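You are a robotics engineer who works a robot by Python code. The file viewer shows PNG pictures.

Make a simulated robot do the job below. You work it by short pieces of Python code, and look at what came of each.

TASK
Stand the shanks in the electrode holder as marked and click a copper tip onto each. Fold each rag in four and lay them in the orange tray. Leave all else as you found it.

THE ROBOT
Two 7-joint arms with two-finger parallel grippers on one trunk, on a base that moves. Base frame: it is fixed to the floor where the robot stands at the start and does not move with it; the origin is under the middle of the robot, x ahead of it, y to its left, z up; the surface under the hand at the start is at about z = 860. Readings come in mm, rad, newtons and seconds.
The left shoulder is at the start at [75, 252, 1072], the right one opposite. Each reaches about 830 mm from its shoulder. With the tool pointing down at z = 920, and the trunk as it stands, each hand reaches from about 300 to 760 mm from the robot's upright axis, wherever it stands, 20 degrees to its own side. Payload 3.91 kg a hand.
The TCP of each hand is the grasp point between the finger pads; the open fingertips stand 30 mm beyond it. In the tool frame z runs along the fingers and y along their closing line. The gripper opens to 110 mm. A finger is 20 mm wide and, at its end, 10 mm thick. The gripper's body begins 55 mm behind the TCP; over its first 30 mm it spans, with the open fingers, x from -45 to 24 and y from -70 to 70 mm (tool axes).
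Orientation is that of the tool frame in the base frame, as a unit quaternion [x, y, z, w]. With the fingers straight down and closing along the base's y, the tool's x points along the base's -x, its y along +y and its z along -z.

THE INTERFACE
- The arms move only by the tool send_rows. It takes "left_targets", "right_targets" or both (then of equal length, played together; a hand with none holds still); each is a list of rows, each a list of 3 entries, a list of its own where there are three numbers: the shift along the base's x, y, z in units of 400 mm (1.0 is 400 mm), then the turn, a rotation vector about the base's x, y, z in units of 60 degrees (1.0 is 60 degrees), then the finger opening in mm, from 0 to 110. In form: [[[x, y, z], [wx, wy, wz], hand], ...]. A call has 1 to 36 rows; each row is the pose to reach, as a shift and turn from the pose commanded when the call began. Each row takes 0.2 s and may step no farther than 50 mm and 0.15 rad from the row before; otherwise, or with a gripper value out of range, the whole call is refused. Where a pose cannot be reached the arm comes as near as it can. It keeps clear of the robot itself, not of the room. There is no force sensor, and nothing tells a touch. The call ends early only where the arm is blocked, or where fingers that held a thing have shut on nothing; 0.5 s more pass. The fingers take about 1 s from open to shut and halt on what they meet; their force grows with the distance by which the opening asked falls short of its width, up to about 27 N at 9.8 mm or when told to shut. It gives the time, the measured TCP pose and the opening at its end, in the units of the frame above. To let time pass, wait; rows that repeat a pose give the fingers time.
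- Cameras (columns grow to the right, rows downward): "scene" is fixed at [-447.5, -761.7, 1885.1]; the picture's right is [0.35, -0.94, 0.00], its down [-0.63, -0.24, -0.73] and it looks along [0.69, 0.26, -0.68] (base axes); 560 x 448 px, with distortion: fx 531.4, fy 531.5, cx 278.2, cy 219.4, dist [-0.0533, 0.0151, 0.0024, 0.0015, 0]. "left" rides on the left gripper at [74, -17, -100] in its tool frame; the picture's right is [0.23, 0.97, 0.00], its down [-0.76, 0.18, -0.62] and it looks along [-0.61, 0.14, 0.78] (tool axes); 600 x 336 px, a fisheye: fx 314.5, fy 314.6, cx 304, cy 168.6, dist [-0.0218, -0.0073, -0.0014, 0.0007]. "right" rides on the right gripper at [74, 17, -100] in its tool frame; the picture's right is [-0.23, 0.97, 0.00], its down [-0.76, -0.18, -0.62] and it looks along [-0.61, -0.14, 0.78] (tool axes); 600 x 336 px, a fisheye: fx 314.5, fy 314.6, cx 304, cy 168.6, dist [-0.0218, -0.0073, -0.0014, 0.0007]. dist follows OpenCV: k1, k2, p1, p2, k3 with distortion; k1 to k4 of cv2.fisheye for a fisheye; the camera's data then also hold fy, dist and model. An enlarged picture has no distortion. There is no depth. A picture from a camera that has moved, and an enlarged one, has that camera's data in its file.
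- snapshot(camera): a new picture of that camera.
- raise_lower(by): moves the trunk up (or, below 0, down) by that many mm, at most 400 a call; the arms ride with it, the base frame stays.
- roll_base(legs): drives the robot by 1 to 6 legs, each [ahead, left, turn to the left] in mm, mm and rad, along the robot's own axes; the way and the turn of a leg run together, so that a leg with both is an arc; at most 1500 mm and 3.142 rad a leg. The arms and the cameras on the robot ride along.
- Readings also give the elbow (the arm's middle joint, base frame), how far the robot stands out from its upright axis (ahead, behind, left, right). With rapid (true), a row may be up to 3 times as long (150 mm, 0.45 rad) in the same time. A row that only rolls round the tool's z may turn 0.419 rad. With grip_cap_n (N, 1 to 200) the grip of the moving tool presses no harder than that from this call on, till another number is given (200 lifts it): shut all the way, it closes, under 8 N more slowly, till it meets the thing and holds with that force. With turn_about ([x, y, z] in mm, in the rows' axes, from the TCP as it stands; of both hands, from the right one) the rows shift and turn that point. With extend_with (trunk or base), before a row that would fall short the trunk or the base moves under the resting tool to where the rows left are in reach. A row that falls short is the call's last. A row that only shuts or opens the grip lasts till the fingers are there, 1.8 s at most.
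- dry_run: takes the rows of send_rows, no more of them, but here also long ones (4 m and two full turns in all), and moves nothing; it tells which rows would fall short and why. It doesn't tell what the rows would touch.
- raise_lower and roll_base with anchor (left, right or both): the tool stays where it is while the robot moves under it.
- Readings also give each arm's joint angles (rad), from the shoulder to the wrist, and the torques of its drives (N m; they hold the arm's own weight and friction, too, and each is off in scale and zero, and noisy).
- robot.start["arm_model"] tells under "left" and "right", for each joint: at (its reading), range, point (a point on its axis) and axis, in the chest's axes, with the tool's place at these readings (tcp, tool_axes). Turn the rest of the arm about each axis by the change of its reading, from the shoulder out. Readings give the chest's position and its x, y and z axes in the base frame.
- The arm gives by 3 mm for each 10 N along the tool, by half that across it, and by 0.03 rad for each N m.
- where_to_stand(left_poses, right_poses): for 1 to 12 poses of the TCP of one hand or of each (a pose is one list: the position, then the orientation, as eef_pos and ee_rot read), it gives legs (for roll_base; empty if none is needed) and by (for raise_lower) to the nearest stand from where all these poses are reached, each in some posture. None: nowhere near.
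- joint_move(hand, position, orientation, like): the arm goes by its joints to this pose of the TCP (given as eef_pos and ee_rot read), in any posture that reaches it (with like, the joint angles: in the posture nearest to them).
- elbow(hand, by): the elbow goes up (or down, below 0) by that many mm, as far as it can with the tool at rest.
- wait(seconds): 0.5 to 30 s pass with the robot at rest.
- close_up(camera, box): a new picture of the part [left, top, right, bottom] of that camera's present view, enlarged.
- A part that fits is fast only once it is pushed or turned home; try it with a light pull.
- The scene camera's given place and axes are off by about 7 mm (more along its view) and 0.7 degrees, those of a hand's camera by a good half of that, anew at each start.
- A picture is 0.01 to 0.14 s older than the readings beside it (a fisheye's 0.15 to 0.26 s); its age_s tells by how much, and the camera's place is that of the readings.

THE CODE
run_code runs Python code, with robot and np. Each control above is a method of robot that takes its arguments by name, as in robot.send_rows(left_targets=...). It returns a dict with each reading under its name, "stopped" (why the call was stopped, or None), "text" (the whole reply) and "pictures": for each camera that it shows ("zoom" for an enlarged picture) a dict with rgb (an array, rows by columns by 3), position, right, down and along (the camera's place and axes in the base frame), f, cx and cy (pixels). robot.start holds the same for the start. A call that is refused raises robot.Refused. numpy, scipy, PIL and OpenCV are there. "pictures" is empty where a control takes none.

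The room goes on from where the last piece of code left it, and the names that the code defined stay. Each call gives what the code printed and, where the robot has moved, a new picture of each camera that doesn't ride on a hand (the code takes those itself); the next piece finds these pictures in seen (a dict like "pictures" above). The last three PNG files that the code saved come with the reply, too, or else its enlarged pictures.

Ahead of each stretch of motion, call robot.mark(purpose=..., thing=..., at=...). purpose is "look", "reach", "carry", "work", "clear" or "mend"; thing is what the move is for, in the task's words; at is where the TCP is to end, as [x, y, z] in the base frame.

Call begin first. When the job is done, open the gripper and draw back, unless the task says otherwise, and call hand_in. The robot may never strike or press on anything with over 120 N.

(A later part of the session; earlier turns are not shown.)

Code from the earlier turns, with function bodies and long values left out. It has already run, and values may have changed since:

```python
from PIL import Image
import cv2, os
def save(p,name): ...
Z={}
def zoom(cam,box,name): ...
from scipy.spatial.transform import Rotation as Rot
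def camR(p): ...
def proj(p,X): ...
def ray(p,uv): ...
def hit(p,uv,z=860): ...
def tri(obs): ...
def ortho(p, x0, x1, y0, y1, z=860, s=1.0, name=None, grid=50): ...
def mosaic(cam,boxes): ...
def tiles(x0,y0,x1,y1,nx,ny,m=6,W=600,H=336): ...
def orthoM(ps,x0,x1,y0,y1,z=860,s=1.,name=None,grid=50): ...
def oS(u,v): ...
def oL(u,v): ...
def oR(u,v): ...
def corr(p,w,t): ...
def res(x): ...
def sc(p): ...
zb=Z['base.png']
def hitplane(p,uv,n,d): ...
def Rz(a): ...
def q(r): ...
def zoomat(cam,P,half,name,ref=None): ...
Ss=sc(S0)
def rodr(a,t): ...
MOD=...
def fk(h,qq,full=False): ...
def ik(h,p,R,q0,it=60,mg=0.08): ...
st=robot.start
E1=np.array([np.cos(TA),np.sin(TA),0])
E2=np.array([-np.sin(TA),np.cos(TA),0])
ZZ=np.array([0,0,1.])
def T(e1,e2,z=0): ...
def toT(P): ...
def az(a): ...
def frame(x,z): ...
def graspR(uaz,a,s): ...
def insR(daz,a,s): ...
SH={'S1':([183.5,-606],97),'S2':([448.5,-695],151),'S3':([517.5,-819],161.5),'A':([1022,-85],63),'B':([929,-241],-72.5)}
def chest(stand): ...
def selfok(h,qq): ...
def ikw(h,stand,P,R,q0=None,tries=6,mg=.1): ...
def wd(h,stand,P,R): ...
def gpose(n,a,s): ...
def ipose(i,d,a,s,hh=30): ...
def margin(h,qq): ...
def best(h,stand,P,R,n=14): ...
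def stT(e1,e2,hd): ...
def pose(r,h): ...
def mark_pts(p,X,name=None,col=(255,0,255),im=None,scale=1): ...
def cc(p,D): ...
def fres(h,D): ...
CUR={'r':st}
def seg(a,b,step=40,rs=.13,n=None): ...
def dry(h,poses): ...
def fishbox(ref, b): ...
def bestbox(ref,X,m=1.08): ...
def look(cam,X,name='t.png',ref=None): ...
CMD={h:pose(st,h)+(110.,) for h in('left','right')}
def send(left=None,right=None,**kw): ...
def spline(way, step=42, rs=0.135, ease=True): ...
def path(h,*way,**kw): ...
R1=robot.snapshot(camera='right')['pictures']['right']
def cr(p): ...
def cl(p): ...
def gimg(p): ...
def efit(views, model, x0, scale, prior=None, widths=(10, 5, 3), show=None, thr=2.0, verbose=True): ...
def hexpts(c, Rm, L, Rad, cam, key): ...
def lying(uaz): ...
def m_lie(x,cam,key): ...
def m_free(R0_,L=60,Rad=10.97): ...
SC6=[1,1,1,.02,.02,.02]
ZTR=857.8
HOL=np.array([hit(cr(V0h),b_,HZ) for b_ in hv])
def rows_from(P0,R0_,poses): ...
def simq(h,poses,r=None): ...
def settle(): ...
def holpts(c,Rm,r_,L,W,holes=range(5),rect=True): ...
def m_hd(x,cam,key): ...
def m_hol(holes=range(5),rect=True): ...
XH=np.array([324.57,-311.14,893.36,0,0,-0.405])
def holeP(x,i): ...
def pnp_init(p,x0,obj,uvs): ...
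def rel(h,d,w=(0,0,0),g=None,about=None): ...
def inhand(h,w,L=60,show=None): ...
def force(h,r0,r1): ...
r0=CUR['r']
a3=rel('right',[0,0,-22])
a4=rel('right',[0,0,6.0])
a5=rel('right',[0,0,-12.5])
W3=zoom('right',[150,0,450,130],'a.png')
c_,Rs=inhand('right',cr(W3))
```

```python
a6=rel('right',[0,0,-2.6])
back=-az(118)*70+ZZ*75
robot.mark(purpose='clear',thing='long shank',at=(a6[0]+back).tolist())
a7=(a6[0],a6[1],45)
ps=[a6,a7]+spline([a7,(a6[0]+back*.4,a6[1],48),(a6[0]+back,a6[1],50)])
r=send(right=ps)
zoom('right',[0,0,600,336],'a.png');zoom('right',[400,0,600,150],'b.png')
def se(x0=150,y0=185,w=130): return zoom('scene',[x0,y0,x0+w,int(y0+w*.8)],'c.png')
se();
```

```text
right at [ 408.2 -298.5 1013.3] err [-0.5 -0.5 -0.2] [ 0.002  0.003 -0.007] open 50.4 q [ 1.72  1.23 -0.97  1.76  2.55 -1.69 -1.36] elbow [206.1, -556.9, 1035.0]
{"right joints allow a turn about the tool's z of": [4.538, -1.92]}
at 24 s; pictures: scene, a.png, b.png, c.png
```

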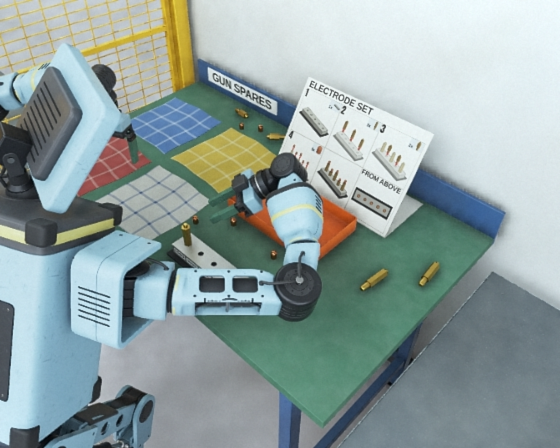

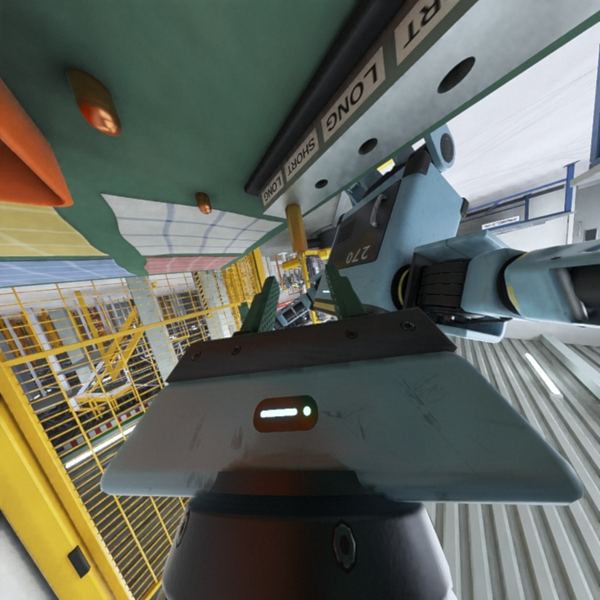

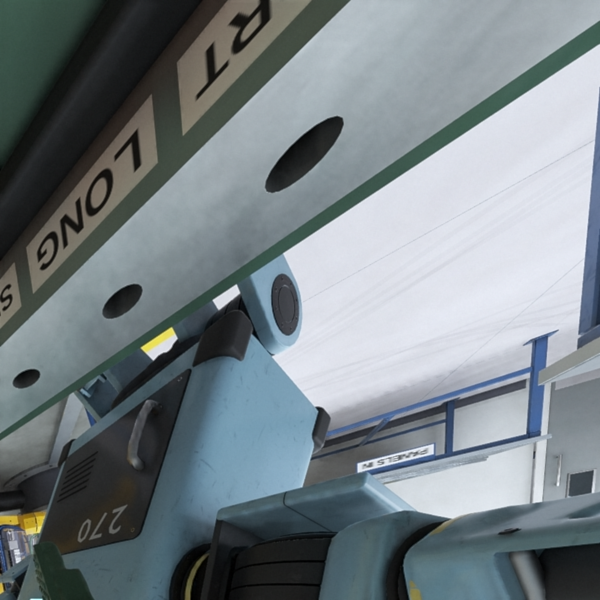

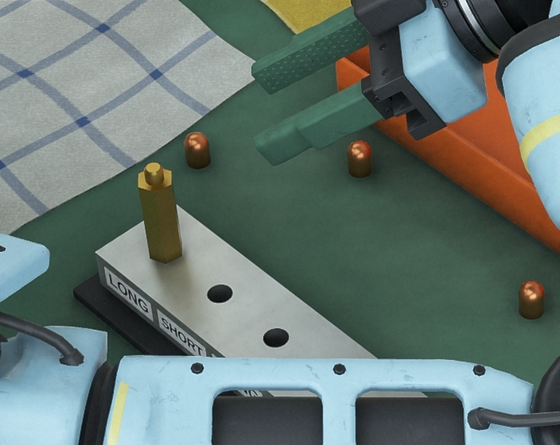

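```python
pb=cr(Z['b.png'])
print('low front bumper',tri([(sc(zb),(199,322)),(pb,(226,335))]))
print('low back bumper',tri([(sc(zb),(55,420)),(pb,(322,428))]))
print('handle',[hitplane(pb,uv,[0,1,0],-70) for uv in((148,403),(132,462))])
print('panel corners',[hitplane(pb,uv,[0,1,0],-110) for uv in((190,370),(135,537))])
print('leg',hitplane(sc(Z['legs.png']),(152,365),E1,340),toT(hitplane(sc(Z['legs.png']),(107,330),E1,340)),toT(hitplane(sc(Z['legs.png']),(107,330),E1,380)),toT(hit(sc(Z['legs.png']),(203,387),859)))
def pl(P,R): return list(map(float,P))+q(Rot.from_matrix(R))
print(robot.where_to_stand(right_poses=[pl(*gpose('S2',30,1)),pl(*gpose('S3',30,1))])['text'])
print(robot.where_to_stand(right_poses=[pl(*gpose('S2',30,1)),pl(*gpose('S3',30,1)),pl(*ipose(2,155,30,1)),pl(*ipose(4,155,30,1))])['text'])
```

```text
low front bumper (array([ -17.285, -166.987,  774.435]), [np.float64(0.953406003594551), np.float64(0.953406003594623)])
low back bumper (array([-202.334, -171.273,  893.861]), [np.float64(7.173624143734096), np.float64(7.173624143733945)])
handle [array([ -1.012, -70.   , 795.966]), array([ 45.342, -70.   , 879.127])]
panel corners [array([ -37.569, -110.   ,  775.277]), array([ 103.221, -110.   ,  990.717])]
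leg [ 114.767 -614.981  732.486] [ 340.    -459.164  723.902] [ 380.    -423.15   623.578] [ 305.691 -613.127  859.   ]
legs: [[75.0, -225.0, 0.0]]
by: 0.0
legs: [[75.0, -225.0, 0.0]]
by: 0.0
at 24 s; pictures: scene
```

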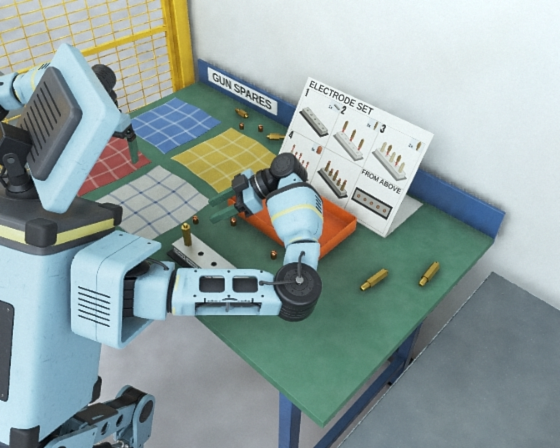

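```python
for y in(-300,-330,-360):print(hitplane(sc(zb),(254,224),[0,1,0],y),hitplane(sc(zb),(157,193),[0,1,0],y),hitplane(sc(zb),(240,100),[0,1,0],y))
def curstand(r=None):
    s=(r or CUR['r'])['robot x, y, heading'];return (s[0],s[1],np.degrees(s[2]))
def tocur(stand,poses):
    # poses meant for 'stand' expressed as the same poses relative to the robot as it stands
    s0=curstand();Q=Rz(s0[2]-stand[2]).as_matrix();o=[]
    for P,R,g in poses:o.append((np.array([s0[0],s0[1],0])+Q@(P-[stand[0],stand[1],0]),Q@R,g))
    return o
def fromcur(stand,p):
    s0=curstand();Q=Rz(stand[2]-s0[2]).as_matrix();P,R,g=p
    return (np.array([stand[0],stand[1],0])+Q@(P-[s0[0],s0[1],0]),Q@R,g)
def dense(way,**k):
    o=[]
    for a,b in zip(way[:-1],way[1:]):o+=seg(a,b,**k)
    return o
def simrep(h,stand,way):
    w=tocur(stand,way);o=simq(h,dense([CMD[h]]+w,step=30,rs=.12));r_=MOD[h]['rng']
    m=np.minimum(o[:,:7]-r_[:,0],r_[:,1]-o[:,:7]);return 'maxerr %.1f'%o[:,7].max(),m.min(0).round(2),'elbow zmin',o[:,10].min().round(),'self',round(min(selfok(h,x[:7]) for x in o))
def grasp(c,uaz,a=30,back=5,zt=None):
    a_=np.radians(a);lo=30*np.cos(a_)+10*np.sin(a_);cu=30*np.sin(a_)-10*np.cos(a_)+7.3*(1/np.tan(a_)-np.tan(a_))/2
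    return np.array([c[0],c[1],(zt or ZTR)+lo+2.3])-(cu+back)*az(uaz),graspR(uaz,a,1)
def cyc(n,i,d,a=30):
    Pg,Rg=grasp(SH[n][0],SH[n][1],a);Ri=insR(d,a,1);Pi=HOL[i]+ZZ*30-Ri@[0,0,29]
    mid=((Pg+Pi)/2*[1,1,0]+[0,0,1030],graspR((SH[n][1]+d+180)/2,0,1),0)
    return [mid,(Pg+[0,0,50],Rg,50),(Pg,Rg,0),(Pg+[0,0,70],Rg,0),mid,(Pi+[0,0,80],Ri,0),(Pi,Ri,0),(Pi+[0,0,75]-az(d)*70,Ri,45)]
for s in[(155,-180,22.35),(120,-200,35),(100,-220,40),(75,-250,45),(130,-220,28)]:
  for d in(135,155):
    stand=stT(*s);way=cyc('S2',2,d)+cyc('S3',4,d)
    print(s,d,simrep('right',stand,way),dry('right',tocur(stand,way[:8]))[:150])
```

```text
[ -15.318 -300.    1039.884] [ -99.151 -300.    1199.225] [  14.454 -300.    1188.225]
[ -43.177 -330.    1094.446] [-121.575 -330.    1243.458] [ -15.335 -330.    1233.172]
[ -71.035 -360.    1149.008] [-144.    -360.    1287.691] [ -45.124 -360.    1278.118]
(155, -180, 22.35) 135 ('maxerr 6.1', array([0.05, 1.02, 0.09, 0.07, 0.1 , 0.05, 1.41]), 'elbow zmin', np.float64(1043.0), 'self', 86) every row is in reach
(155, -180, 22.35) 155 ('maxerr 5.3', array([0.05, 1.09, 0.09, 0.14, 0.07, 0.05, 1.27]), 'elbow zmin', np.float64(1043.0), 'self', 88) every row is in reach
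(120, -200, 35) 135 ('maxerr 249.3', array([0.05, 0.56, 0.4 , 0.05, 0.05, 0.05, 1.4 ]), 'elbow zmin', np.float64(1041.0), 'self', 111) every row is in reach
(120, -200, 35) 155 ('maxerr 66.5', array([0.05, 0.57, 0.21, 0.11, 0.09, 0.05, 1.37]), 'elbow zmin', np.float64(1017.0), 'self', 110) every row is in reach
(100, -220, 40) 135 ('maxerr 2.1', array([0.88, 0.23, 1.44, 0.06, 0.1 , 0.05, 1.36]), 'elbow zmin', np.float64(984.0), 'self', 127) every row is in reach
(100, -220, 40) 155 ('maxerr 4.8', array([0.5 , 0.43, 1.25, 0.13, 0.16, 0.05, 1.42]), 'elbow zmin', np.float64(920.0), 'self', 126) every row is in reach
(75, -250, 45) 135 ('maxerr 0.4', array([0.83, 0.42, 1.25, 0.11, 0.13, 0.05, 1.38]), 'elbow zmin', np.float64(1029.0), 'self', 147) every row is in reach
(75, -250, 45) 155 ('maxerr 0.4', array([0.83, 0.44, 1.48, 0.18, 0.16, 0.05, 1.38]), 'elbow zmin', np.float64(967.0), 'self', 147) every row is in reach
(130, -220, 28) 135 ('maxerr 16.1', array([0.05, 1.  , 0.05, 0.11, 0.11, 0.05, 1.44]), 'elbow zmin', np.float64(1043.0), 'self', 102) every row is in reach
(130, -220, 28) 155 ('maxerr 15.5', array([0.05, 1.07, 0.05, 0.18, 0.07, 0.05, 1.29]), 'elbow zmin', np.float64(1043.0), 'self', 104) every row is in reach
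at 24 s; pictures: scene
```

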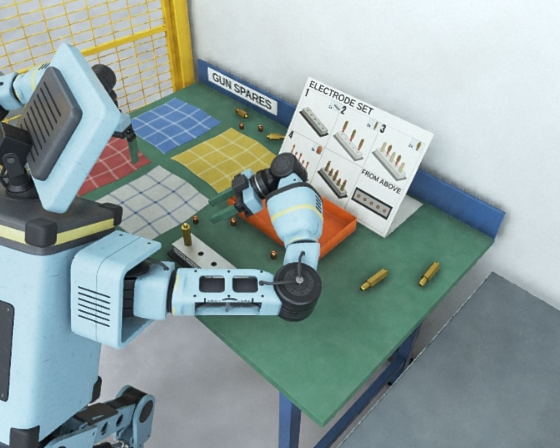

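```python
def simway(h,stand,way,q0=None,start=None):
    c,A=chest(stand);qq=np.array(CUR['r'][h+'_joint angles'] if q0 is None else q0);prev=start or fromcur(stand,CMD[h]);out=[]
    for w in way:
        em=0;zm=1e4;sm=1e4
        for P,R,g in seg(prev,w,step=30,rs=.12):
            qq,e=ik(h,A.T@(P-c),A.T@R,qq,30,.05);em=max(em,e);el=c+A@fk(h,qq,True)[2][3];zm=min(zm,el[2]);sm=min(sm,selfok(h,qq))
        prev=w;out.append(np.r_[qq,em,toT(el),zm,sm,margin(h,qq)])
    return np.array(out)
np.set_printoptions(precision=2,suppress=True,linewidth=170)
for s,d1,d2,a in[((75,-250,45),130,145,30),((85,-270,45),130,145,38)]:
    print(s);print(simway('right',stT(*s),cyc('S2',2,d1,a)+cyc('S3',4,d2,a)))
```

```text
(75, -250, 45)
[[   1.9     1.63   -0.77    2.35    2.     -1.96    0.32    0.31  547.37 -605.49 1092.45 1043.51  263.34    0.05]
 [   1.62    1.79   -1.09    1.57    2.03   -1.95    0.78    0.01  517.36 -631.74 1106.19 1094.81  280.39    0.06]
 [   1.57    1.78   -1.2     1.57    2.02   -1.81    0.72    0.01  520.35 -629.69 1102.77 1102.77  323.73    0.2 ]
 [   1.43    1.81   -0.9     1.56    2.08   -1.96    0.77    0.04  516.31 -629.79 1123.05 1104.81  322.09    0.05]
 [   1.7     1.64   -0.58    2.35    2.01   -1.94    0.32    0.01  544.93 -607.47 1097.78 1097.78  265.22    0.07]
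 [   1.65    1.43   -0.92    2.33    2.55   -1.18   -1.1     0.01  587.   -555.75 1056.64 1056.64  155.92    0.18]
 [   1.49    1.44   -1.05    2.33    2.42   -1.07   -1.28    0.01  582.77 -560.66 1043.87 1043.87  169.33    0.18]
 [   1.61    1.53   -0.93    2.16    2.63   -1.36   -1.3     0.01  569.63 -580.75 1069.96 1053.07  195.87    0.23]
 [   1.47    2.1    -0.66    2.17    2.01   -1.65   -0.48    0.01  439.93 -660.12 1183.48 1082.28  210.32    0.34]
 [  -0.14    1.88    0.18    0.71    2.11   -1.95   -0.05    0.13  593.69 -533.6  1135.02 1135.02  300.35    0.06]
 [  -0.3     1.86    0.22    0.72    2.17   -1.84   -0.06    0.17  598.43 -531.23 1116.41 1116.41  313.71    0.17]
 [  -0.09    1.93    0.06    0.69    2.19   -1.96   -0.08    0.07  593.67 -527.25 1149.2  1125.03  309.63    0.05]
 [   1.42    2.14   -0.65    2.17    2.03   -1.6    -0.5     0.16  434.   -657.24 1196.94 1155.75  294.94    0.34]
 [   1.68    1.66   -1.      2.34    2.73   -1.49   -1.45    0.01  545.15 -608.11 1088.32 1088.32  146.32    0.14]
 [   1.54    1.65   -1.16    2.34    2.55   -1.37   -1.63    0.01  547.9  -605.64 1081.55 1081.55  155.58    0.17]
 [   1.66    1.64   -1.02    2.11    2.7    -1.68   -1.56    0.01  549.23 -604.07 1085.05 1084.48  184.47    0.17]]
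(85, -270, 45)
[[   2.51    1.54   -1.38    2.36    2.01   -1.96    0.42    0.42  575.14 -605.41 1092.07 1043.23  249.06    0.05]
 [   1.12    1.79   -0.73    1.52    2.2    -1.93    0.76    2.11  543.31 -633.8  1127.57 1092.28  264.85    0.08]
 [   1.09    1.75   -0.82    1.52    2.17   -1.82    0.71    0.01  549.51 -630.32 1115.46 1115.46  323.23    0.19]
 [   1.06    1.81   -0.65    1.52    2.23   -1.96    0.77    0.04  541.56 -632.71 1138.31 1121.73  321.19    0.05]
 [   0.93    1.76    0.1     2.36    2.05   -1.77    0.33    0.41  549.45 -623.21 1144.22 1095.05  249.11    0.15]
 [   0.08    1.95    0.58    2.35    2.75   -0.96   -1.29    0.18  591.12 -548.89 1183.83 1105.53  154.34    0.12]
 [  -0.12    1.96    0.5     2.37    2.63   -0.8    -1.44    0.02  606.76 -531.46 1165.5  1165.5   168.15    0.14]
 [   0.16    1.79    0.49    2.2     2.66   -1.21   -1.34    0.02  584.62 -581.45 1142.24 1142.24  192.2     0.2 ]
 [  -1.1     1.3     2.16    2.21    1.91   -1.96   -0.26    0.97  504.14 -670.37 1094.1  1009.56  200.15    0.05]
 [  -1.1     1.47    1.88    1.18    1.87   -1.96    0.3   562.77  548.5  -635.07 1081.69 1081.69  321.05    0.05]
 [  -0.52    1.99    0.13    0.61    2.43   -1.91   -0.14    0.21  626.36 -513.44 1111.77 1111.77  304.13    0.09]
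 [  -0.35    2.16   -0.41    0.61    2.8    -1.96   -0.28    0.3   626.27 -485.95 1158.11 1123.37  291.83    0.05]
 [   1.      2.51   -0.57    2.21    2.32   -1.18   -0.71    0.14  401.13 -605.28 1317.33 1202.05  240.47    0.05]
 [   1.07    1.5    -0.23    2.39    2.6    -1.49   -1.2     0.28  579.43 -600.69 1060.45 1060.45  131.63    0.12]
 [   0.87    1.58   -0.37    2.41    2.43   -1.32   -1.44    0.08  572.16 -609.94 1074.56 1073.99  142.17    0.1 ]
 [   0.97    1.59   -0.22    2.18    2.6    -1.63   -1.42    0.26  571.38 -610.64 1082.22 1082.22  171.82    0.26]]
at 24 s; pictures: none, as the robot has not moved
```

```python
print('card top right',toT(hitplane(Ss,(433,135),E2,-403)),'card top left',toT(hitplane(Ss,(308,77),E2,-14)), 'card bottom right',toT(hit(Ss,(386,237),858)))
def drive(stand,via=None):
    s0=curstand();legs=[];s=s0
    for t in (via or [])+[stand]:
        d=Rz(-s[2]).apply([t[0]-s[0],t[1]-s[1],0])[:2];th=np.radians(t[2]-s[2])
        if abs(th)>1e-3:
            V=np.array([[np.sin(th),-(1-np.cos(th))],[1-np.cos(th),np.sin(th)]])/th;d=np.linalg.solve(V,d)
        legs.append([float(d[0]),float(d[1]),float(th)]);s=t
    r=robot.roll_base(legs=legs);CUR['r']=r
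    for h in CMD: CMD[h]=pose(r,h)+(CMD[h][2],)
    print('legs',np.round(legs,2),'stopped',r['stopped'],'now',np.round(curstand(),1),'wanted',np.round(stand,1),{k:r[k] for k in r if k not in st},r['stands out'],r['chest position'])
    return r
Pg,Rg=grasp(SH['S2'][0],SH['S2'][1],30,10)
robot.mark(purpose='reach',thing='long shank',at=Pg.tolist())
r=drive(stT(75,-250,45))
```

```text
card top right [ 966.45 -403.   1121.66] card top left [ 932.71  -14.   1150.47] card bottom right [ 825.81 -402.22  858.  ]
legs [[ -76.59 -249.91    0.39]] stopped None now [ -26.1 -251.9   21.9] wanted [ -25.7 -259.7   22.6] {} [540.0, 310.0, 390.0, 630.0] [24.5, -230.2, 1082.6]
at 27 s; pictures: scene
```

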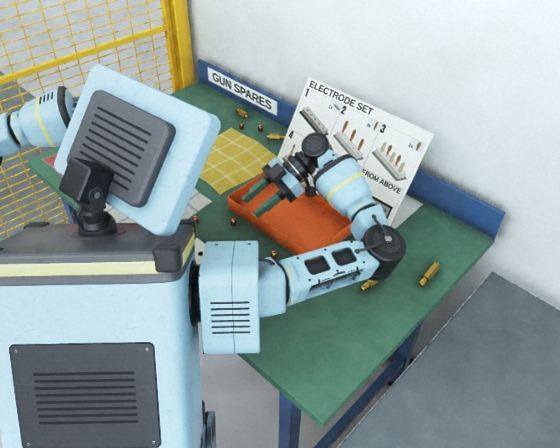

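```python
W=zoom('right',[150,0,600,160],'a.png');w=cr(W)
X,_,_=m_hol()(XH,None,None);im=w['rgb'].copy()
for v in proj(w,X):
    if np.abs(v).max()<3000: cv2.circle(im,(int(v[0]),int(v[1])),1,(255,0,255),-1)
Image.fromarray(im).save('a.png')
mid=(np.array([440,-530,1010]),graspR(235,0,1),50)
ps=path('right',mid,(Pg+[0,0,35],Rg,50));print(len(ps),dry('right',ps));print(simq('right',ps)[::3])
```

```text
26 every row is in reach
[[   1.73    1.26   -0.97    1.79    2.53   -1.67   -1.32    0.31  364.01 -698.38 1039.54]
 [   1.78    1.43   -0.97    1.92    2.4    -1.59   -1.02    0.01  323.75 -732.92 1064.02]
 [   1.83    1.55   -0.96    2.04    2.24   -1.6    -0.69    0.01  291.24 -752.62 1079.59]
 [   1.86    1.61   -0.92    2.14    2.07   -1.69   -0.34    0.01  272.64 -761.48 1087.1 ]
 [   1.87    1.62   -0.88    2.21    1.9    -1.86   -0.01    0.01  268.91 -763.04 1089.13]
 [   1.82    1.67   -0.92    2.13    1.87   -1.93    0.21    0.    255.43 -768.42 1092.32]
 [   1.76    1.72   -0.99    1.97    1.89   -1.93    0.39    0.    242.13 -772.96 1096.63]
 [   1.7     1.75   -1.05    1.78    1.93   -1.94    0.55    0.    237.13 -774.43 1098.91]
 [   1.65    1.74   -1.11    1.55    1.98   -1.94    0.71    0.01  240.43 -773.48 1097.41]]
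at 27 s; pictures: scene, a.png
```

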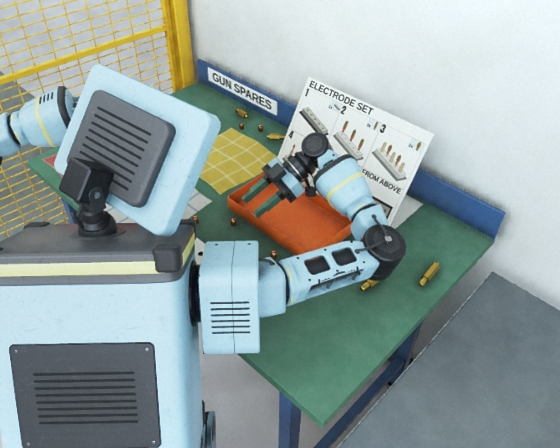

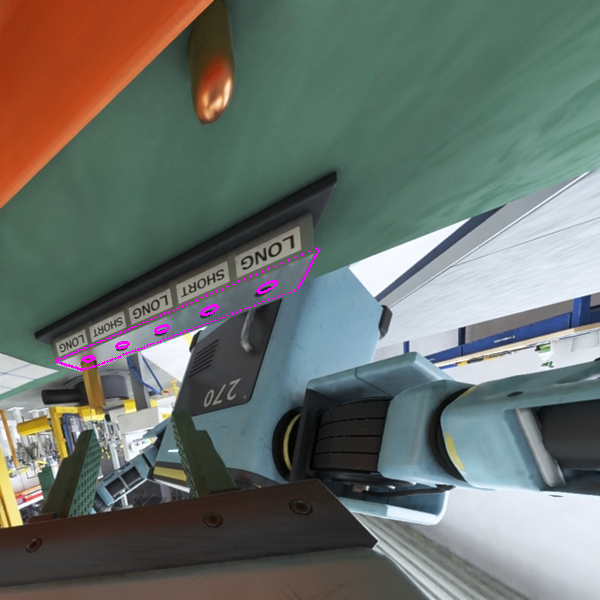

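```python
XH=efit([w],m_hol((1,2,3,4)),XH,SC6,widths=(5,3,2),prior=lambda x:x[3:5]/.005);print(XH)
r=send(right=ps);settle()
V=zoom('right',[170,0,430,100],'a.png')
```

```text
fit n 315 med 0.23
[ 323.01 -307.2   894.47    0.      0.     -0.41]
right at [ 466.2 -704.4  925.9] err [-0.3  0.6 -0.2] [0. 0. 0.] open 50.4 q [ 1.59  1.74 -1.09  1.51  2.   -1.94  0.73] elbow [242.1, -773.0, 1098.9]
{"right joints allow a turn about the tool's z of": [2.269, -3.665]}
at 33 s; pictures: scene, a.png
```

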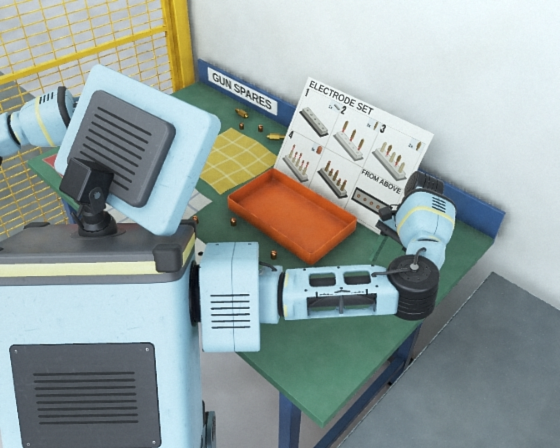

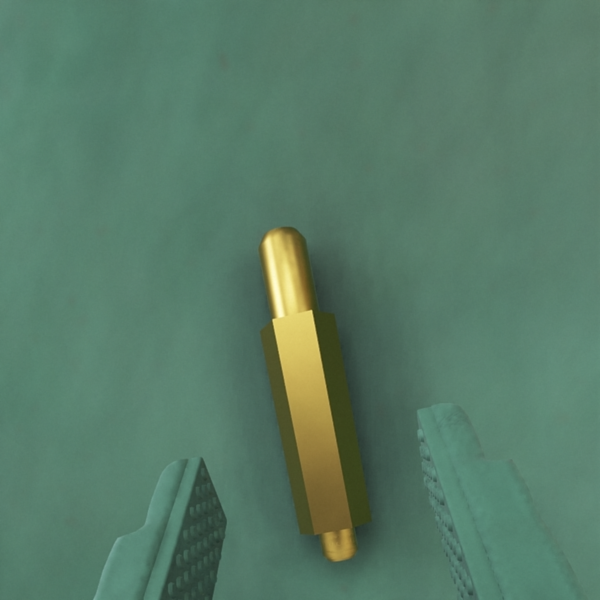

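```python
def locate(v,corners,L=60,show=None):
    # corners of top face: two at the peg end, two at the nub end
    Y=np.array([hit(v,b_,877) for b_ in corners]);d=Y[:2].mean(0)-Y[2:].mean(0);k=L/np.linalg.norm(d)
    o=np.array(v['position']);c=o+(Y.mean(0)-o)*k-[0,0,9.5];ua=np.degrees(np.arctan2(d[1],d[0]))
    x=efit([v],m_free(lying(ua),L),np.r_[c,0,0,0],SC6,widths=(4,3,2),show=show);Rs=Rot.from_rotvec(x[3:]).as_matrix()@lying(ua)
    ua=np.degrees(np.arctan2(Rs[1,2],Rs[0,2]));print('centre',x[:3],'az',round(ua,1),'tilt',x[3:].round(3)*1000);return x[:3],ua
c,ua=locate(cr(V),[(272,319),(312,310),(312,534),(352,528)])
assert abs(c[2]-868)<5
Pg,Rg=grasp(c,ua,30,10,c[2]-9.5)
robot.mark(purpose='reach',thing='long shank',at=Pg.tolist())
r=send(right=path('right',(Pg,Rg,44),step=18)+[(Pg,Rg,0)])
V4=zoom('right',[170,0,430,130],'a.png')
P,R=pose(r,'right');ct=R.T@(c-P);Rt_=R.T@lying(ua)
c_,Rs=inhand('right',cr(V4));ct=R.T@(c_-P);Rt_=R.T@Rs
Ri=insR(132,30,1);Ph=holeP(XH,2)+ZZ*(54+15)-Ri@ct
mid=(np.array([420,-500,1030]),graspR(232,0,1),0)
ps=path('right',(Pg+[-20,10,60],graspR(ua+5,22,1),0),mid,(Ph+[15,-15,40],Ri,0),(Ph,Ri,0));print(len(ps),dry('right',ps));print(simq('right',ps)[::3])
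```

```text
fit n 154 med 0.13
centre [ 441.29 -692.22  866.78] az 150.9 tilt [-3. 10.  6.]
right at [ 458.9 -702.2  890.6] err [-0.4  0.   0. ] [-0.  0.  0.] open 21.2 q [ 1.54  1.76 -1.16  1.54  2.01 -1.82  0.7 ] elbow [238.8, -774.2, 1101.0]
{"right joints allow a turn about the tool's z of": [2.269, -3.665]}
fit n 153 med 0.17
shank [ 441.92 -692.48  866.92] axis [-0.87  0.49  0.01] ct [ 5.04  0.4  30.3 ]
26 every row is in reach
[[   1.56    1.8    -1.13    1.62    2.     -1.82    0.72    0.01  225.45 -776.88 1109.48]
 [   1.65    1.86   -0.99    1.9     1.96   -1.87    0.65    0.01  205.39 -780.67 1118.97]
 [   1.71    1.78   -0.89    2.08    1.94   -1.91    0.52    0.01  224.73 -777.2  1108.53]
 [   1.78    1.65   -0.79    2.21    1.94   -1.96    0.4     0.31  261.95 -765.68 1093.73]
 [   2.31    1.55   -1.22    2.29    1.99   -1.9     0.21    0.    289.31 -753.22 1089.01]
 [   2.29    1.6    -1.23    2.31    2.13   -1.66   -0.09    0.01  275.09 -760.42 1085.06]
 [   2.26    1.61   -1.29    2.31    2.29   -1.46   -0.45    0.01  272.94 -761.52 1082.37]
 [   2.2     1.56   -1.36    2.28    2.47   -1.31   -0.84    0.01  289.91 -753.26 1080.78]
 [   2.09    1.44   -1.45    2.28    2.59   -1.19   -1.24    0.02  324.99 -732.15 1073.22]]
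at 35 s; pictures: scene, a.png
```

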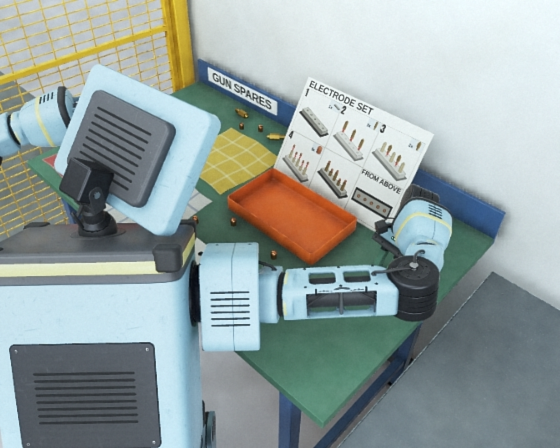

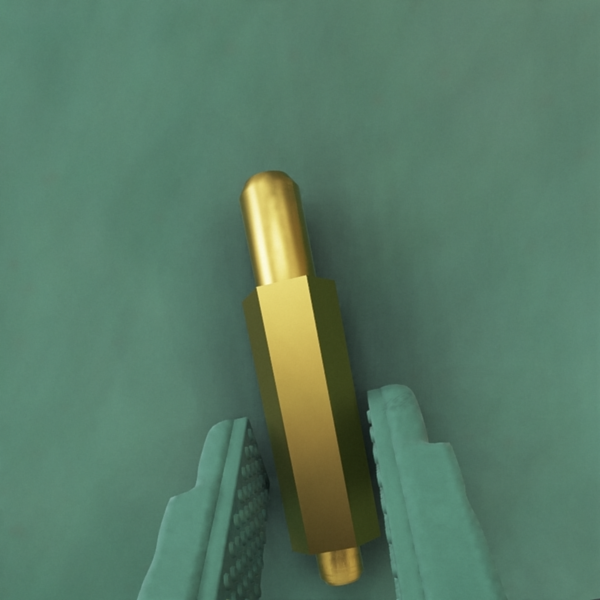

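```python
robot.mark(purpose='carry',thing='long shank',at=Ph.tolist())
r=send(right=ps);settle()
W=zoom('right',[130,0,470,110],'w.png');w=cr(W)
xh=efit([w],m_hol((1,2,3,4)),XH,SC6,widths=(12,6,3,2),show='a.png',prior=lambda x:x[3:5]/.005);print(xh,xh[3:]*1000,holeP(xh,2))
c_,Rs=inhand('right',w,show='b.png');print('pegend',c_+54*Rs[:,2],Rs[:,2]*1000)
```

```text
right at [ 338.9 -324.1  982.9] err [-0.3  0.5 -0.1] [-0. -0.  0.] open 21.2 q [ 1.62  1.4  -1.01  2.31  2.5  -1.18 -1.2 ] elbow [328.0, -729.1, 1047.9]
{"right joints allow a turn about the tool's z of": [4.189, -2.443]}
fit n 217 med 0.1
[ 323.73 -305.22  894.7    -0.      0.     -0.4 ] [  -0.04    1.86 -401.74] [ 323.73 -305.22  894.7 ]
fit n 145 med 0.19
shank [ 323.72 -305.71  963.26] axis [ 0.01 -0.01 -1.  ] ct [ 5.02 -0.96 30.69]
pegend [ 324.21 -306.09  909.26] [   9.08   -7.02 -999.93]
at 41 s; pictures: scene, w.png, a.png, b.png
```

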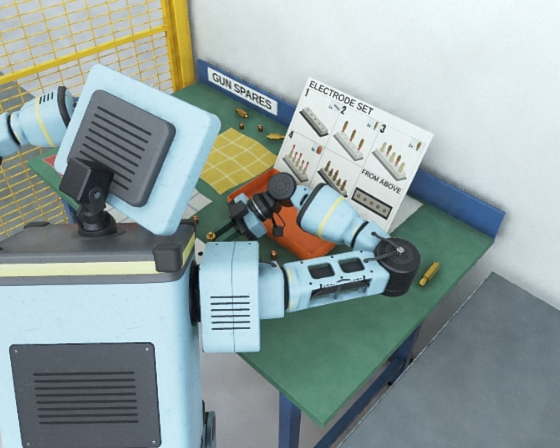

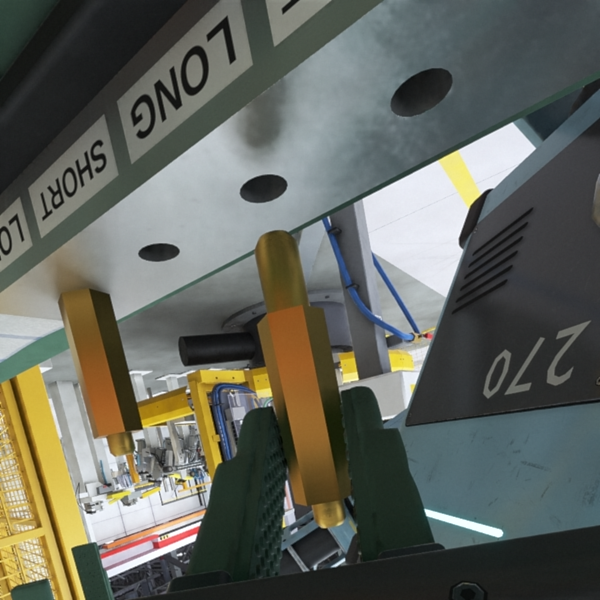

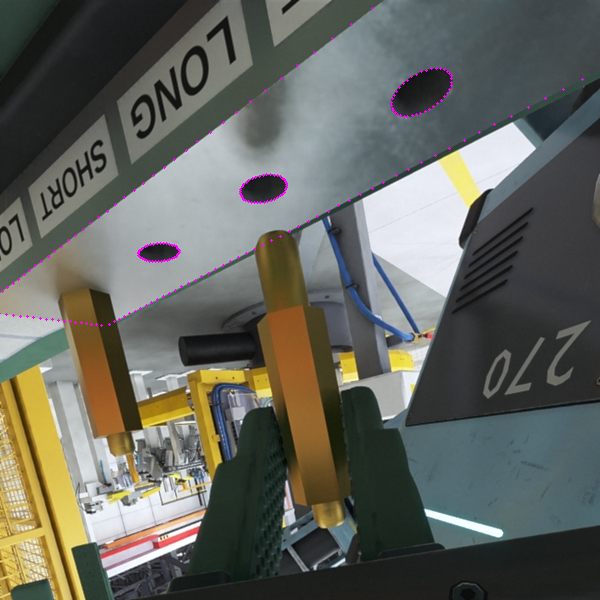

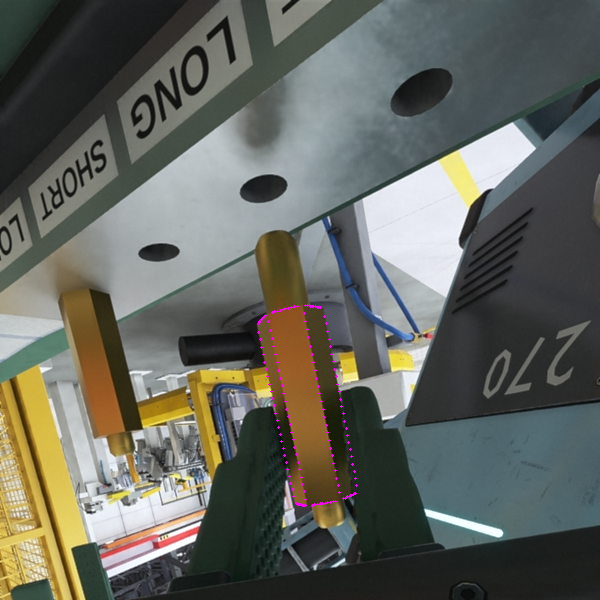

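```python
def insert(h,ho,c_,Rs,L,thing):
    pe=c_+(L/2+24)*Rs[:,2];d=ho-pe;w=np.cross(Rs[:,2],-ZZ)*.7
    a1=rel(h,[d[0],d[1],d[2]+5],w=w,about=pe);a2=(a1[0]+[0,0,-13],a1[1],0);a3=(a2[0]+[0,0,-18],a1[1],0)
    robot.mark(purpose='carry',thing=thing,at=a3[0].tolist());r0=CUR['r']
    r=send(**{h:seg(CMD[h],a1,step=9)+seg(a1,a2,step=5)});F=force(h,r0,r)[0];print('F',F)
    if pose(r,h)[0][2]-a2[0][2]>1.8: print('not entering');return False
    r=send(**{h:seg(a2,a3,step=6)});print('F',force(h,r0,r)[0]);return True
insert('right',holeP(xh,2),c_,Rs,60,'long shank')
W3=zoom('right',[150,0,450,130],'a.png');c_,Rs=inhand('right',cr(W3));print('shoulder z',c_[2]-30)
```

```text
right at [ 339.5 -324.   959.9] err [ 0.3  0.  -0.3] [-0.  0.  0.] open 21.2 q [ 1.57  1.4  -1.04  2.3   2.47 -1.15 -1.25] elbow [327.1, -729.1, 1042.9]
{"right joints allow a turn about the tool's z of": [4.363, -1.745]}
F [-1.46  1.87 -1.68]
right at [ 339.5 -323.8  943.6] err [0.3 0.2 1.4] [-0.    0.01  0.  ] open 21.2 q [ 1.53  1.4  -1.06  2.3   2.44 -1.13 -1.29] elbow [326.2, -729.0, 1038.9]
{"right joints allow a turn about the tool's z of": [4.363, -1.745]}
F [-1.68  2.06 -7.5 ]
fit n 147 med 0.18
shank [ 323.59 -304.87  924.45] axis [-0. -0. -1.] ct [ 4.56 -0.96 30.92]
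shoulder z 894.4519552055701
at 43 s; pictures: scene, a.png
```

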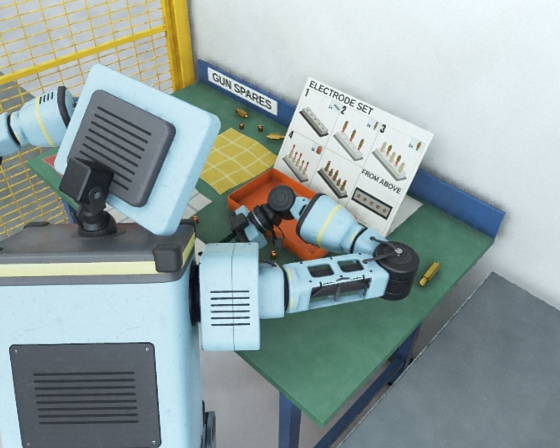

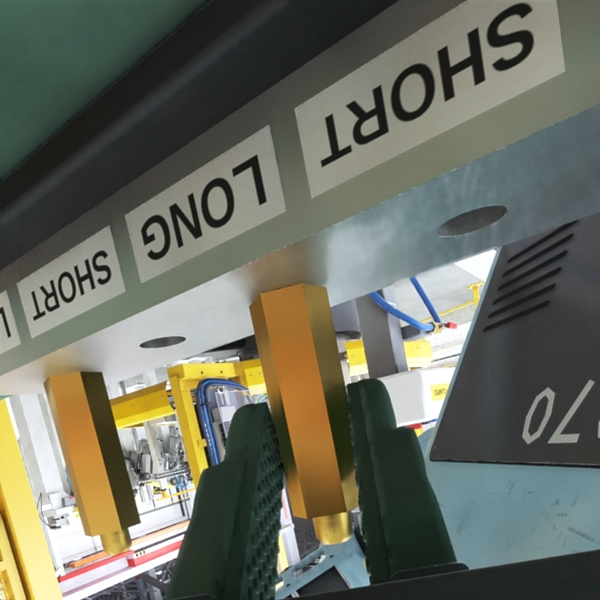

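```python
XH=xh
P,R,_=CMD['right'];a7=(P+[0,0,1],R,44);back=-az(132)*60+ZZ*65
Pg,Rg=grasp([511,-816],161.5,30,10)
way=[a7,(P+back*.5,R,46),(P+back+[10,-20,0],Rz(-8).as_matrix()@R,50),(np.array([450,-600,1010]),graspR(240,5,1),50),(Pg+[-25,30,60],graspR(170,25,1),50),(Pg+[0,0,32],Rg,50)]
ps=[a7]+spline(way);print(len(ps),dry('right',ps));print(simq('right',ps)[::3])
```

```text
27 every row is in reach
[[   1.53    1.4    -1.06    2.3     2.44   -1.13   -1.29    0.01  325.67 -729.29 1039.79]
 [   1.6     1.6    -0.97    2.17    2.62   -1.29   -1.31    0.04  279.73 -758.19 1080.26]
 [   1.63    1.75   -0.9     2.17    2.46   -1.37   -1.01    0.01  238.   -773.34 1106.53]
 [   1.6     1.82   -0.79    2.16    2.26   -1.5    -0.73    0.01  217.33 -777.43 1121.93]
 [   1.54    1.84   -0.69    2.14    2.05   -1.67   -0.48    0.01  213.99 -776.68 1131.51]
 [   1.44    1.83   -0.61    2.07    1.84   -1.84   -0.27    0.01  220.96 -773.93 1136.37]
 [   1.36    1.84   -0.67    1.85    1.82   -1.88   -0.12    0.02  224.71 -772.38 1138.81]
 [   1.27    1.78   -0.67    1.56    1.78   -1.96    0.02    0.05  243.51 -768.71 1126.56]
 [   0.64    1.76   -0.22    1.16    1.84   -1.96    0.09    0.12  279.98 -752.68 1130.34]]
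at 43 s; pictures: scene
```

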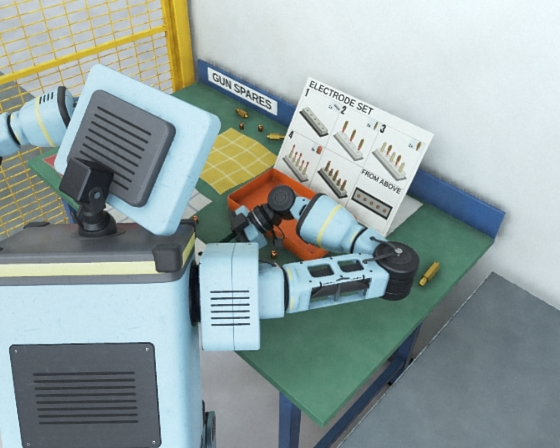

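```python
Pg,Rg=grasp([511,-816],161.5,25,10)
way=[a7,(P+back*.5,R,46),(P+back+[10,-20,0],Rz(-8).as_matrix()@R,50),(np.array([450,-600,1005]),graspR(240,5,1),50),(Pg+[-25,30,55],graspR(170,21,1),50),(Pg+[0,0,32],Rg,50)]
ps=[a7]+spline(way);t=dry('right',ps);print(len(ps),t);assert t.startswith('every')
robot.mark(purpose='clear',thing='long shank',at=(P+back).tolist())
r=send(right=ps[:1])
robot.mark(purpose='reach',thing='long shank',at=Pg.tolist())
r=send(right=ps[1:]);settle()
V=zoom('right',[170,0,430,100],'a.png')
```

```text
27 every row is in reach
right at [ 339.3 -323.9  943. ] err [ 0.1  0.1 -0.2] [ 0. -0.  0.] open 44.3 q [ 1.52  1.4  -1.06  2.3   2.44 -1.12 -1.3 ] elbow [326.0, -728.9, 1039.9]
{"right joints allow a turn about the tool's z of": [4.363, -1.745]}
right at [ 530.  -821.8  924.3] err [0.3 0.5 0.8] [-0.   -0.    0.01] open 50.4 q [-0.02  1.85  0.1   0.81  2.08 -1.83 -0.01] elbow [326.0, -723.9, 1134.9]
{"right joints allow a turn about the tool's z of": [3.142, -2.967]}
at 50 s; pictures: scene, a.png
```

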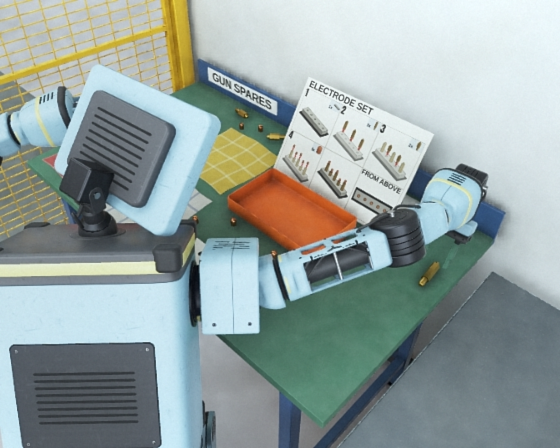

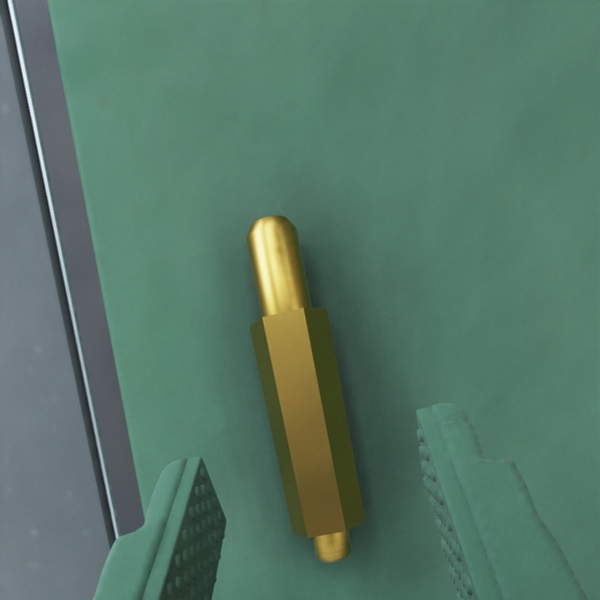

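```python
c,ua=locate(cr(V),[(262,317),(304,308),(306,537),(346,531)])
assert abs(c[2]-868)<6
Pg,Rg=grasp(c,ua,25,10,c[2]-9.5)
robot.mark(purpose='reach',thing='long shank',at=Pg.tolist())
r=send(right=path('right',(Pg,Rg,44),step=18)+[(Pg,Rg,0)])
V4=zoom('right',[170,0,430,130],'a.png')
P,R=pose(r,'right');ct=R.T@(c-P);Rt_=R.T@lying(ua)
c_,Rs=inhand('right',cr(V4));ct=R.T@(c_-P);Rt_=R.T@Rs
Ri=insR(142,25,1);Ph=holeP(XH,4)+ZZ*(54+15)-Ri@ct
mid=(np.array([420,-600,1010]),graspR(240,0,1),0)
ps=path('right',(Pg+[-25,25,55],graspR(ua+5,20,1),0),mid,(Ph+[25,-25,35],Ri,0),(Ph,Ri,0));print(len(ps),dry('right',ps));print(simq('right',ps+[(Ph-[0,0,40],Ri,0)])[::-3])
```

```text
fit n 152 med 0.12
centre [ 507.23 -817.53  866.79] az 161.2 tilt [ 2. 10.  3.]
right at [ 526.  -823.7  891. ] err [ 0.1  0.2 -0. ] [-0. -0.  0.] open 21.2 q [-0.08  1.82  0.12  0.83  2.09 -1.76  0.  ] elbow [324.1, -728.2, 1122.1]
{"right joints allow a turn about the tool's z of": [3.142, -2.967]}
fit n 142 med 0.21
shank [ 507.44 -817.86  866.93] axis [-0.95  0.32  0.01] ct [ 7.51 -0.32 30.02]
27 every row is in reach
[[   1.58    1.66   -1.23    2.31    2.63   -1.37   -1.67    0.03  263.64 -765.63 1081.03]
 [   1.7     1.73   -1.07    2.21    2.76   -1.56   -1.5     0.01  243.65 -772.51 1095.13]
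 [   1.69    1.87   -1.      2.2     2.62   -1.55   -1.26    0.01  201.85 -781.71 1116.65]
 [   1.66    1.96   -0.9     2.2     2.46   -1.55   -1.01    0.    173.73 -783.05 1136.  ]
 [   1.57    2.03   -0.79    2.2     2.26   -1.55   -0.75    0.    159.62 -779.8  1156.19]
 [   1.45    2.06   -0.68    2.2     2.05   -1.57   -0.46    0.    160.13 -773.46 1177.34]
 [   1.33    2.07   -0.7     2.06    1.96   -1.6    -0.25    0.01  171.43 -768.1  1189.24]
 [   1.21    2.02   -0.73    1.81    1.95   -1.65   -0.09    0.02  195.17 -765.64 1185.85]
 [   1.08    1.91   -0.68    1.49    1.93   -1.74    0.07    0.07  229.59 -764.03 1164.87]
 [   0.28    1.75   -0.03    0.97    1.92   -1.83    0.08    0.13  298.91 -744.6  1119.27]]
at 52 s; pictures: scene, a.png
```

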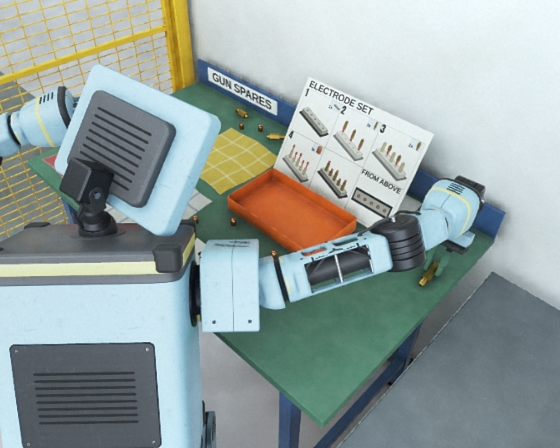

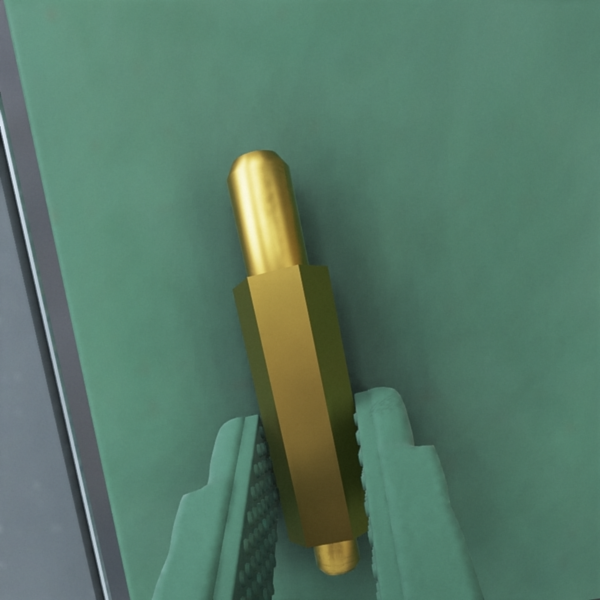

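```python
robot.mark(purpose='carry',thing='long shank',at=Ph.tolist())
r=send(right=ps);settle()
W=zoom('right',[130,0,470,110],'w.png');w=cr(W)
xh=efit([w],m_hol((1,3,4)),XH,SC6,widths=(12,6,3,2),show='a.png',prior=lambda x:x[3:5]/.005);print(xh,xh[3:]*1000,holeP(xh,4))
c_,Rs=inhand('right',w,show='b.png');print('pegend',c_+54*Rs[:,2],Rs[:,2]*1000)
```

```text
right at [ 303.3 -412.4  983.6] err [-0.1 -0.1  0.4] [ 0. -0. -0.] open 21.2 q [ 1.55  1.68 -1.07  2.32  2.71 -1.41 -1.6 ] elbow [258.0, -767.1, 1090.9]
{"right joints allow a turn about the tool's z of": [4.712, -1.396]}
fit n 163 med 0.15
[ 321.96 -304.31  895.58    0.      0.01   -0.4 ] [   4.76    6.25 -402.66] [ 282.77 -396.32  895.24]
fit n 146 med 0.16
shank [ 284.3  -396.72  964.03] axis [ 0.02 -0.01 -1.  ] ct [ 7.38 -0.84 30.79]
pegend [ 285.18 -397.38  910.04] [  16.19  -12.14 -999.8 ]
at 59 s; pictures: scene, w.png, a.png, b.png
```

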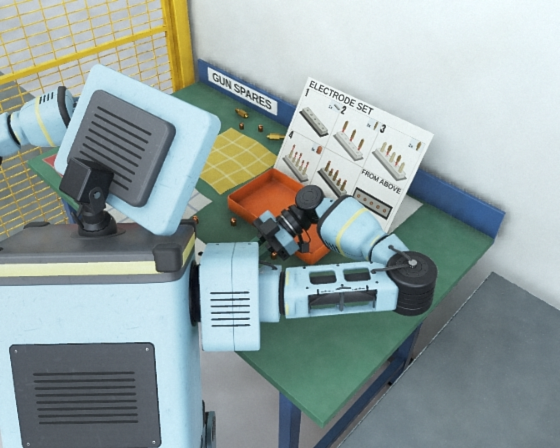

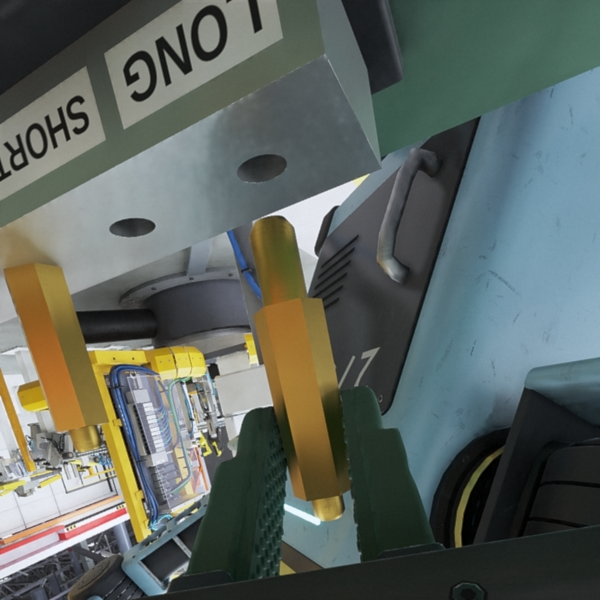

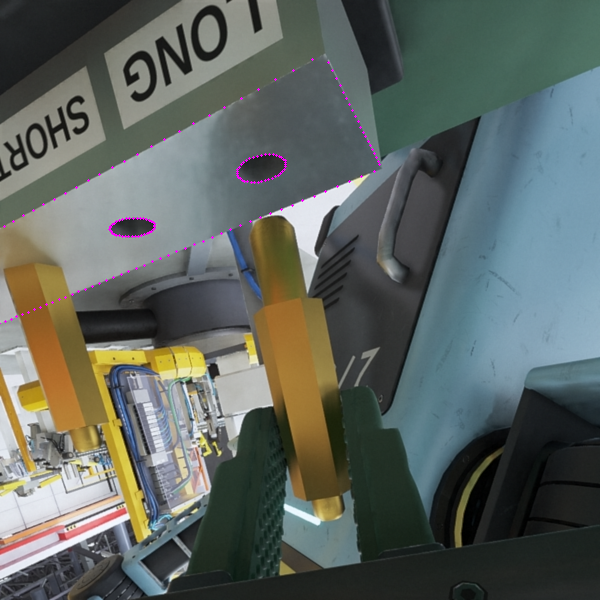

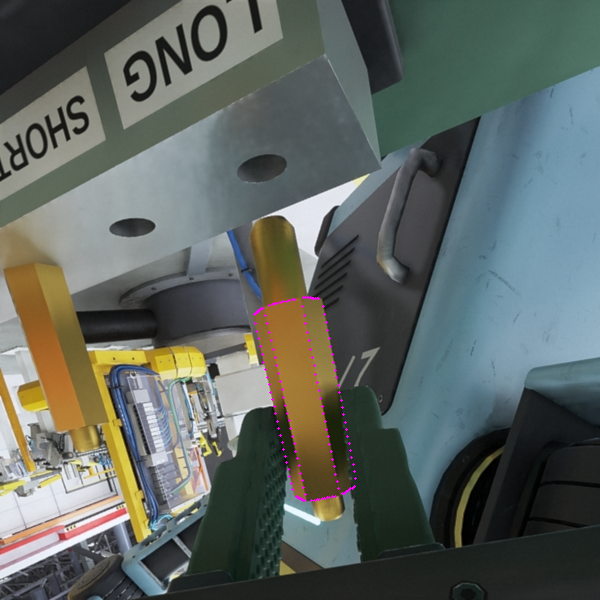

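```python
insert('right',holeP(xh,4),c_,Rs,60,'long shank')
W3=zoom('right',[150,0,450,130],'a.png');c_,Rs=inhand('right',cr(W3));print('shoulder z',c_[2]-30)
```

```text
right at [ 301.7 -411.9  960. ] err [-0.1 -0.  -0.1] [-0. -0. -0.] open 21.2 q [ 1.5   1.68 -1.11  2.32  2.67 -1.38 -1.66] elbow [261.1, -765.9, 1088.2]
{"right joints allow a turn about the tool's z of": [4.712, -1.396]}
F [-2.1   1.45 -1.19]
right at [ 301.8 -412.5  944.5] err [ 0.  -0.6  2.4] [ 0.  0. -0.] open 21.2 q [ 1.47  1.66 -1.14  2.31  2.65 -1.36 -1.7 ] elbow [263.2, -766.1, 1086.3]
{"right joints allow a turn about the tool's z of": [4.712, -1.222]}
F [ -3.27   1.28 -10.61]
fit n 145 med 0.15
shank [ 282.7  -396.18  925.52] axis [-0.  0. -1.] ct [ 7.1  -0.97 30.66]
shoulder z 895.523619416195
at 61 s; pictures: scene, a.png
```

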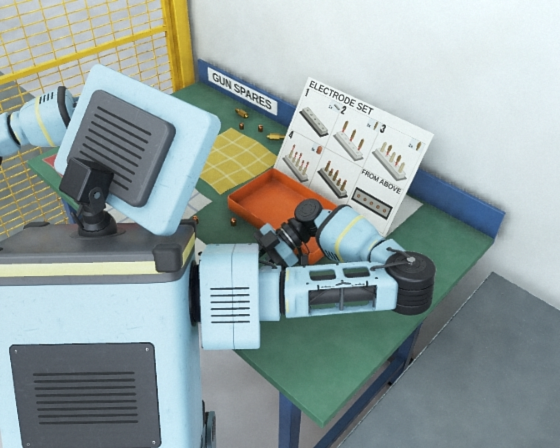

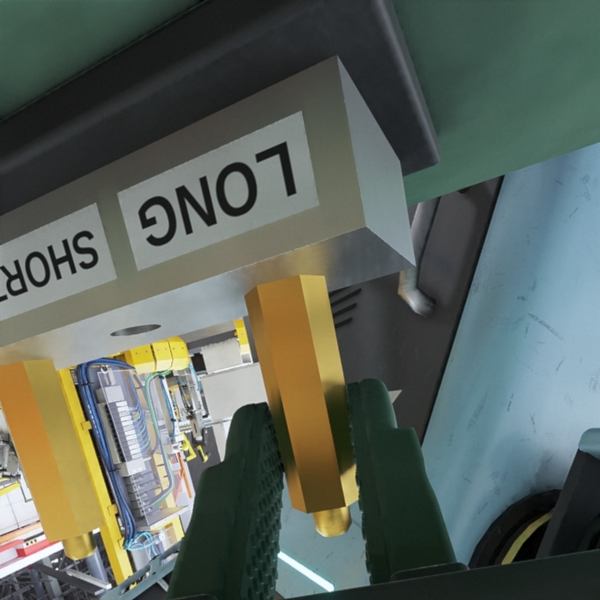

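```python
pf=sc(zoom('scene',[195,55,305,150],'far.png'))
P1,R1_=np.array([184.9,-622.0,946.5]),graspR(97,30,1)
def toolhit(p,uv,P,R,axis,val):
    o=R.T@(np.array(p['position'])-P);d=R.T@ray(p,uv);return o+d*(val-o[axis])/d[axis]
for uv in((105,249),(522,183),(83,305),(557,250)):print(uv,toolhit(cr(R1),uv,P1,R1_,0,24),toolhit(cr(R1),uv,P1,R1_,2,-55))
p=zoom('scene',[400,150,520,250],'b.png')
p=zoom('left',[0,0,600,336],'c.png')
```

```text
(105, 249) [ 24.   -52.19 -55.57] [ 23.35 -53.11 -55.  ]
(522, 183) [ 24.    53.59 -54.9 ] [ 24.11  53.51 -55.  ]
(83, 305) [ 24.   -51.7  -74.01] [ -14.95 -106.37  -55.  ]
(557, 250) [ 24.    52.56 -73.71] [-13.85  81.77 -55.  ]
at 61 s; pictures: far.png, b.png, c.png
```

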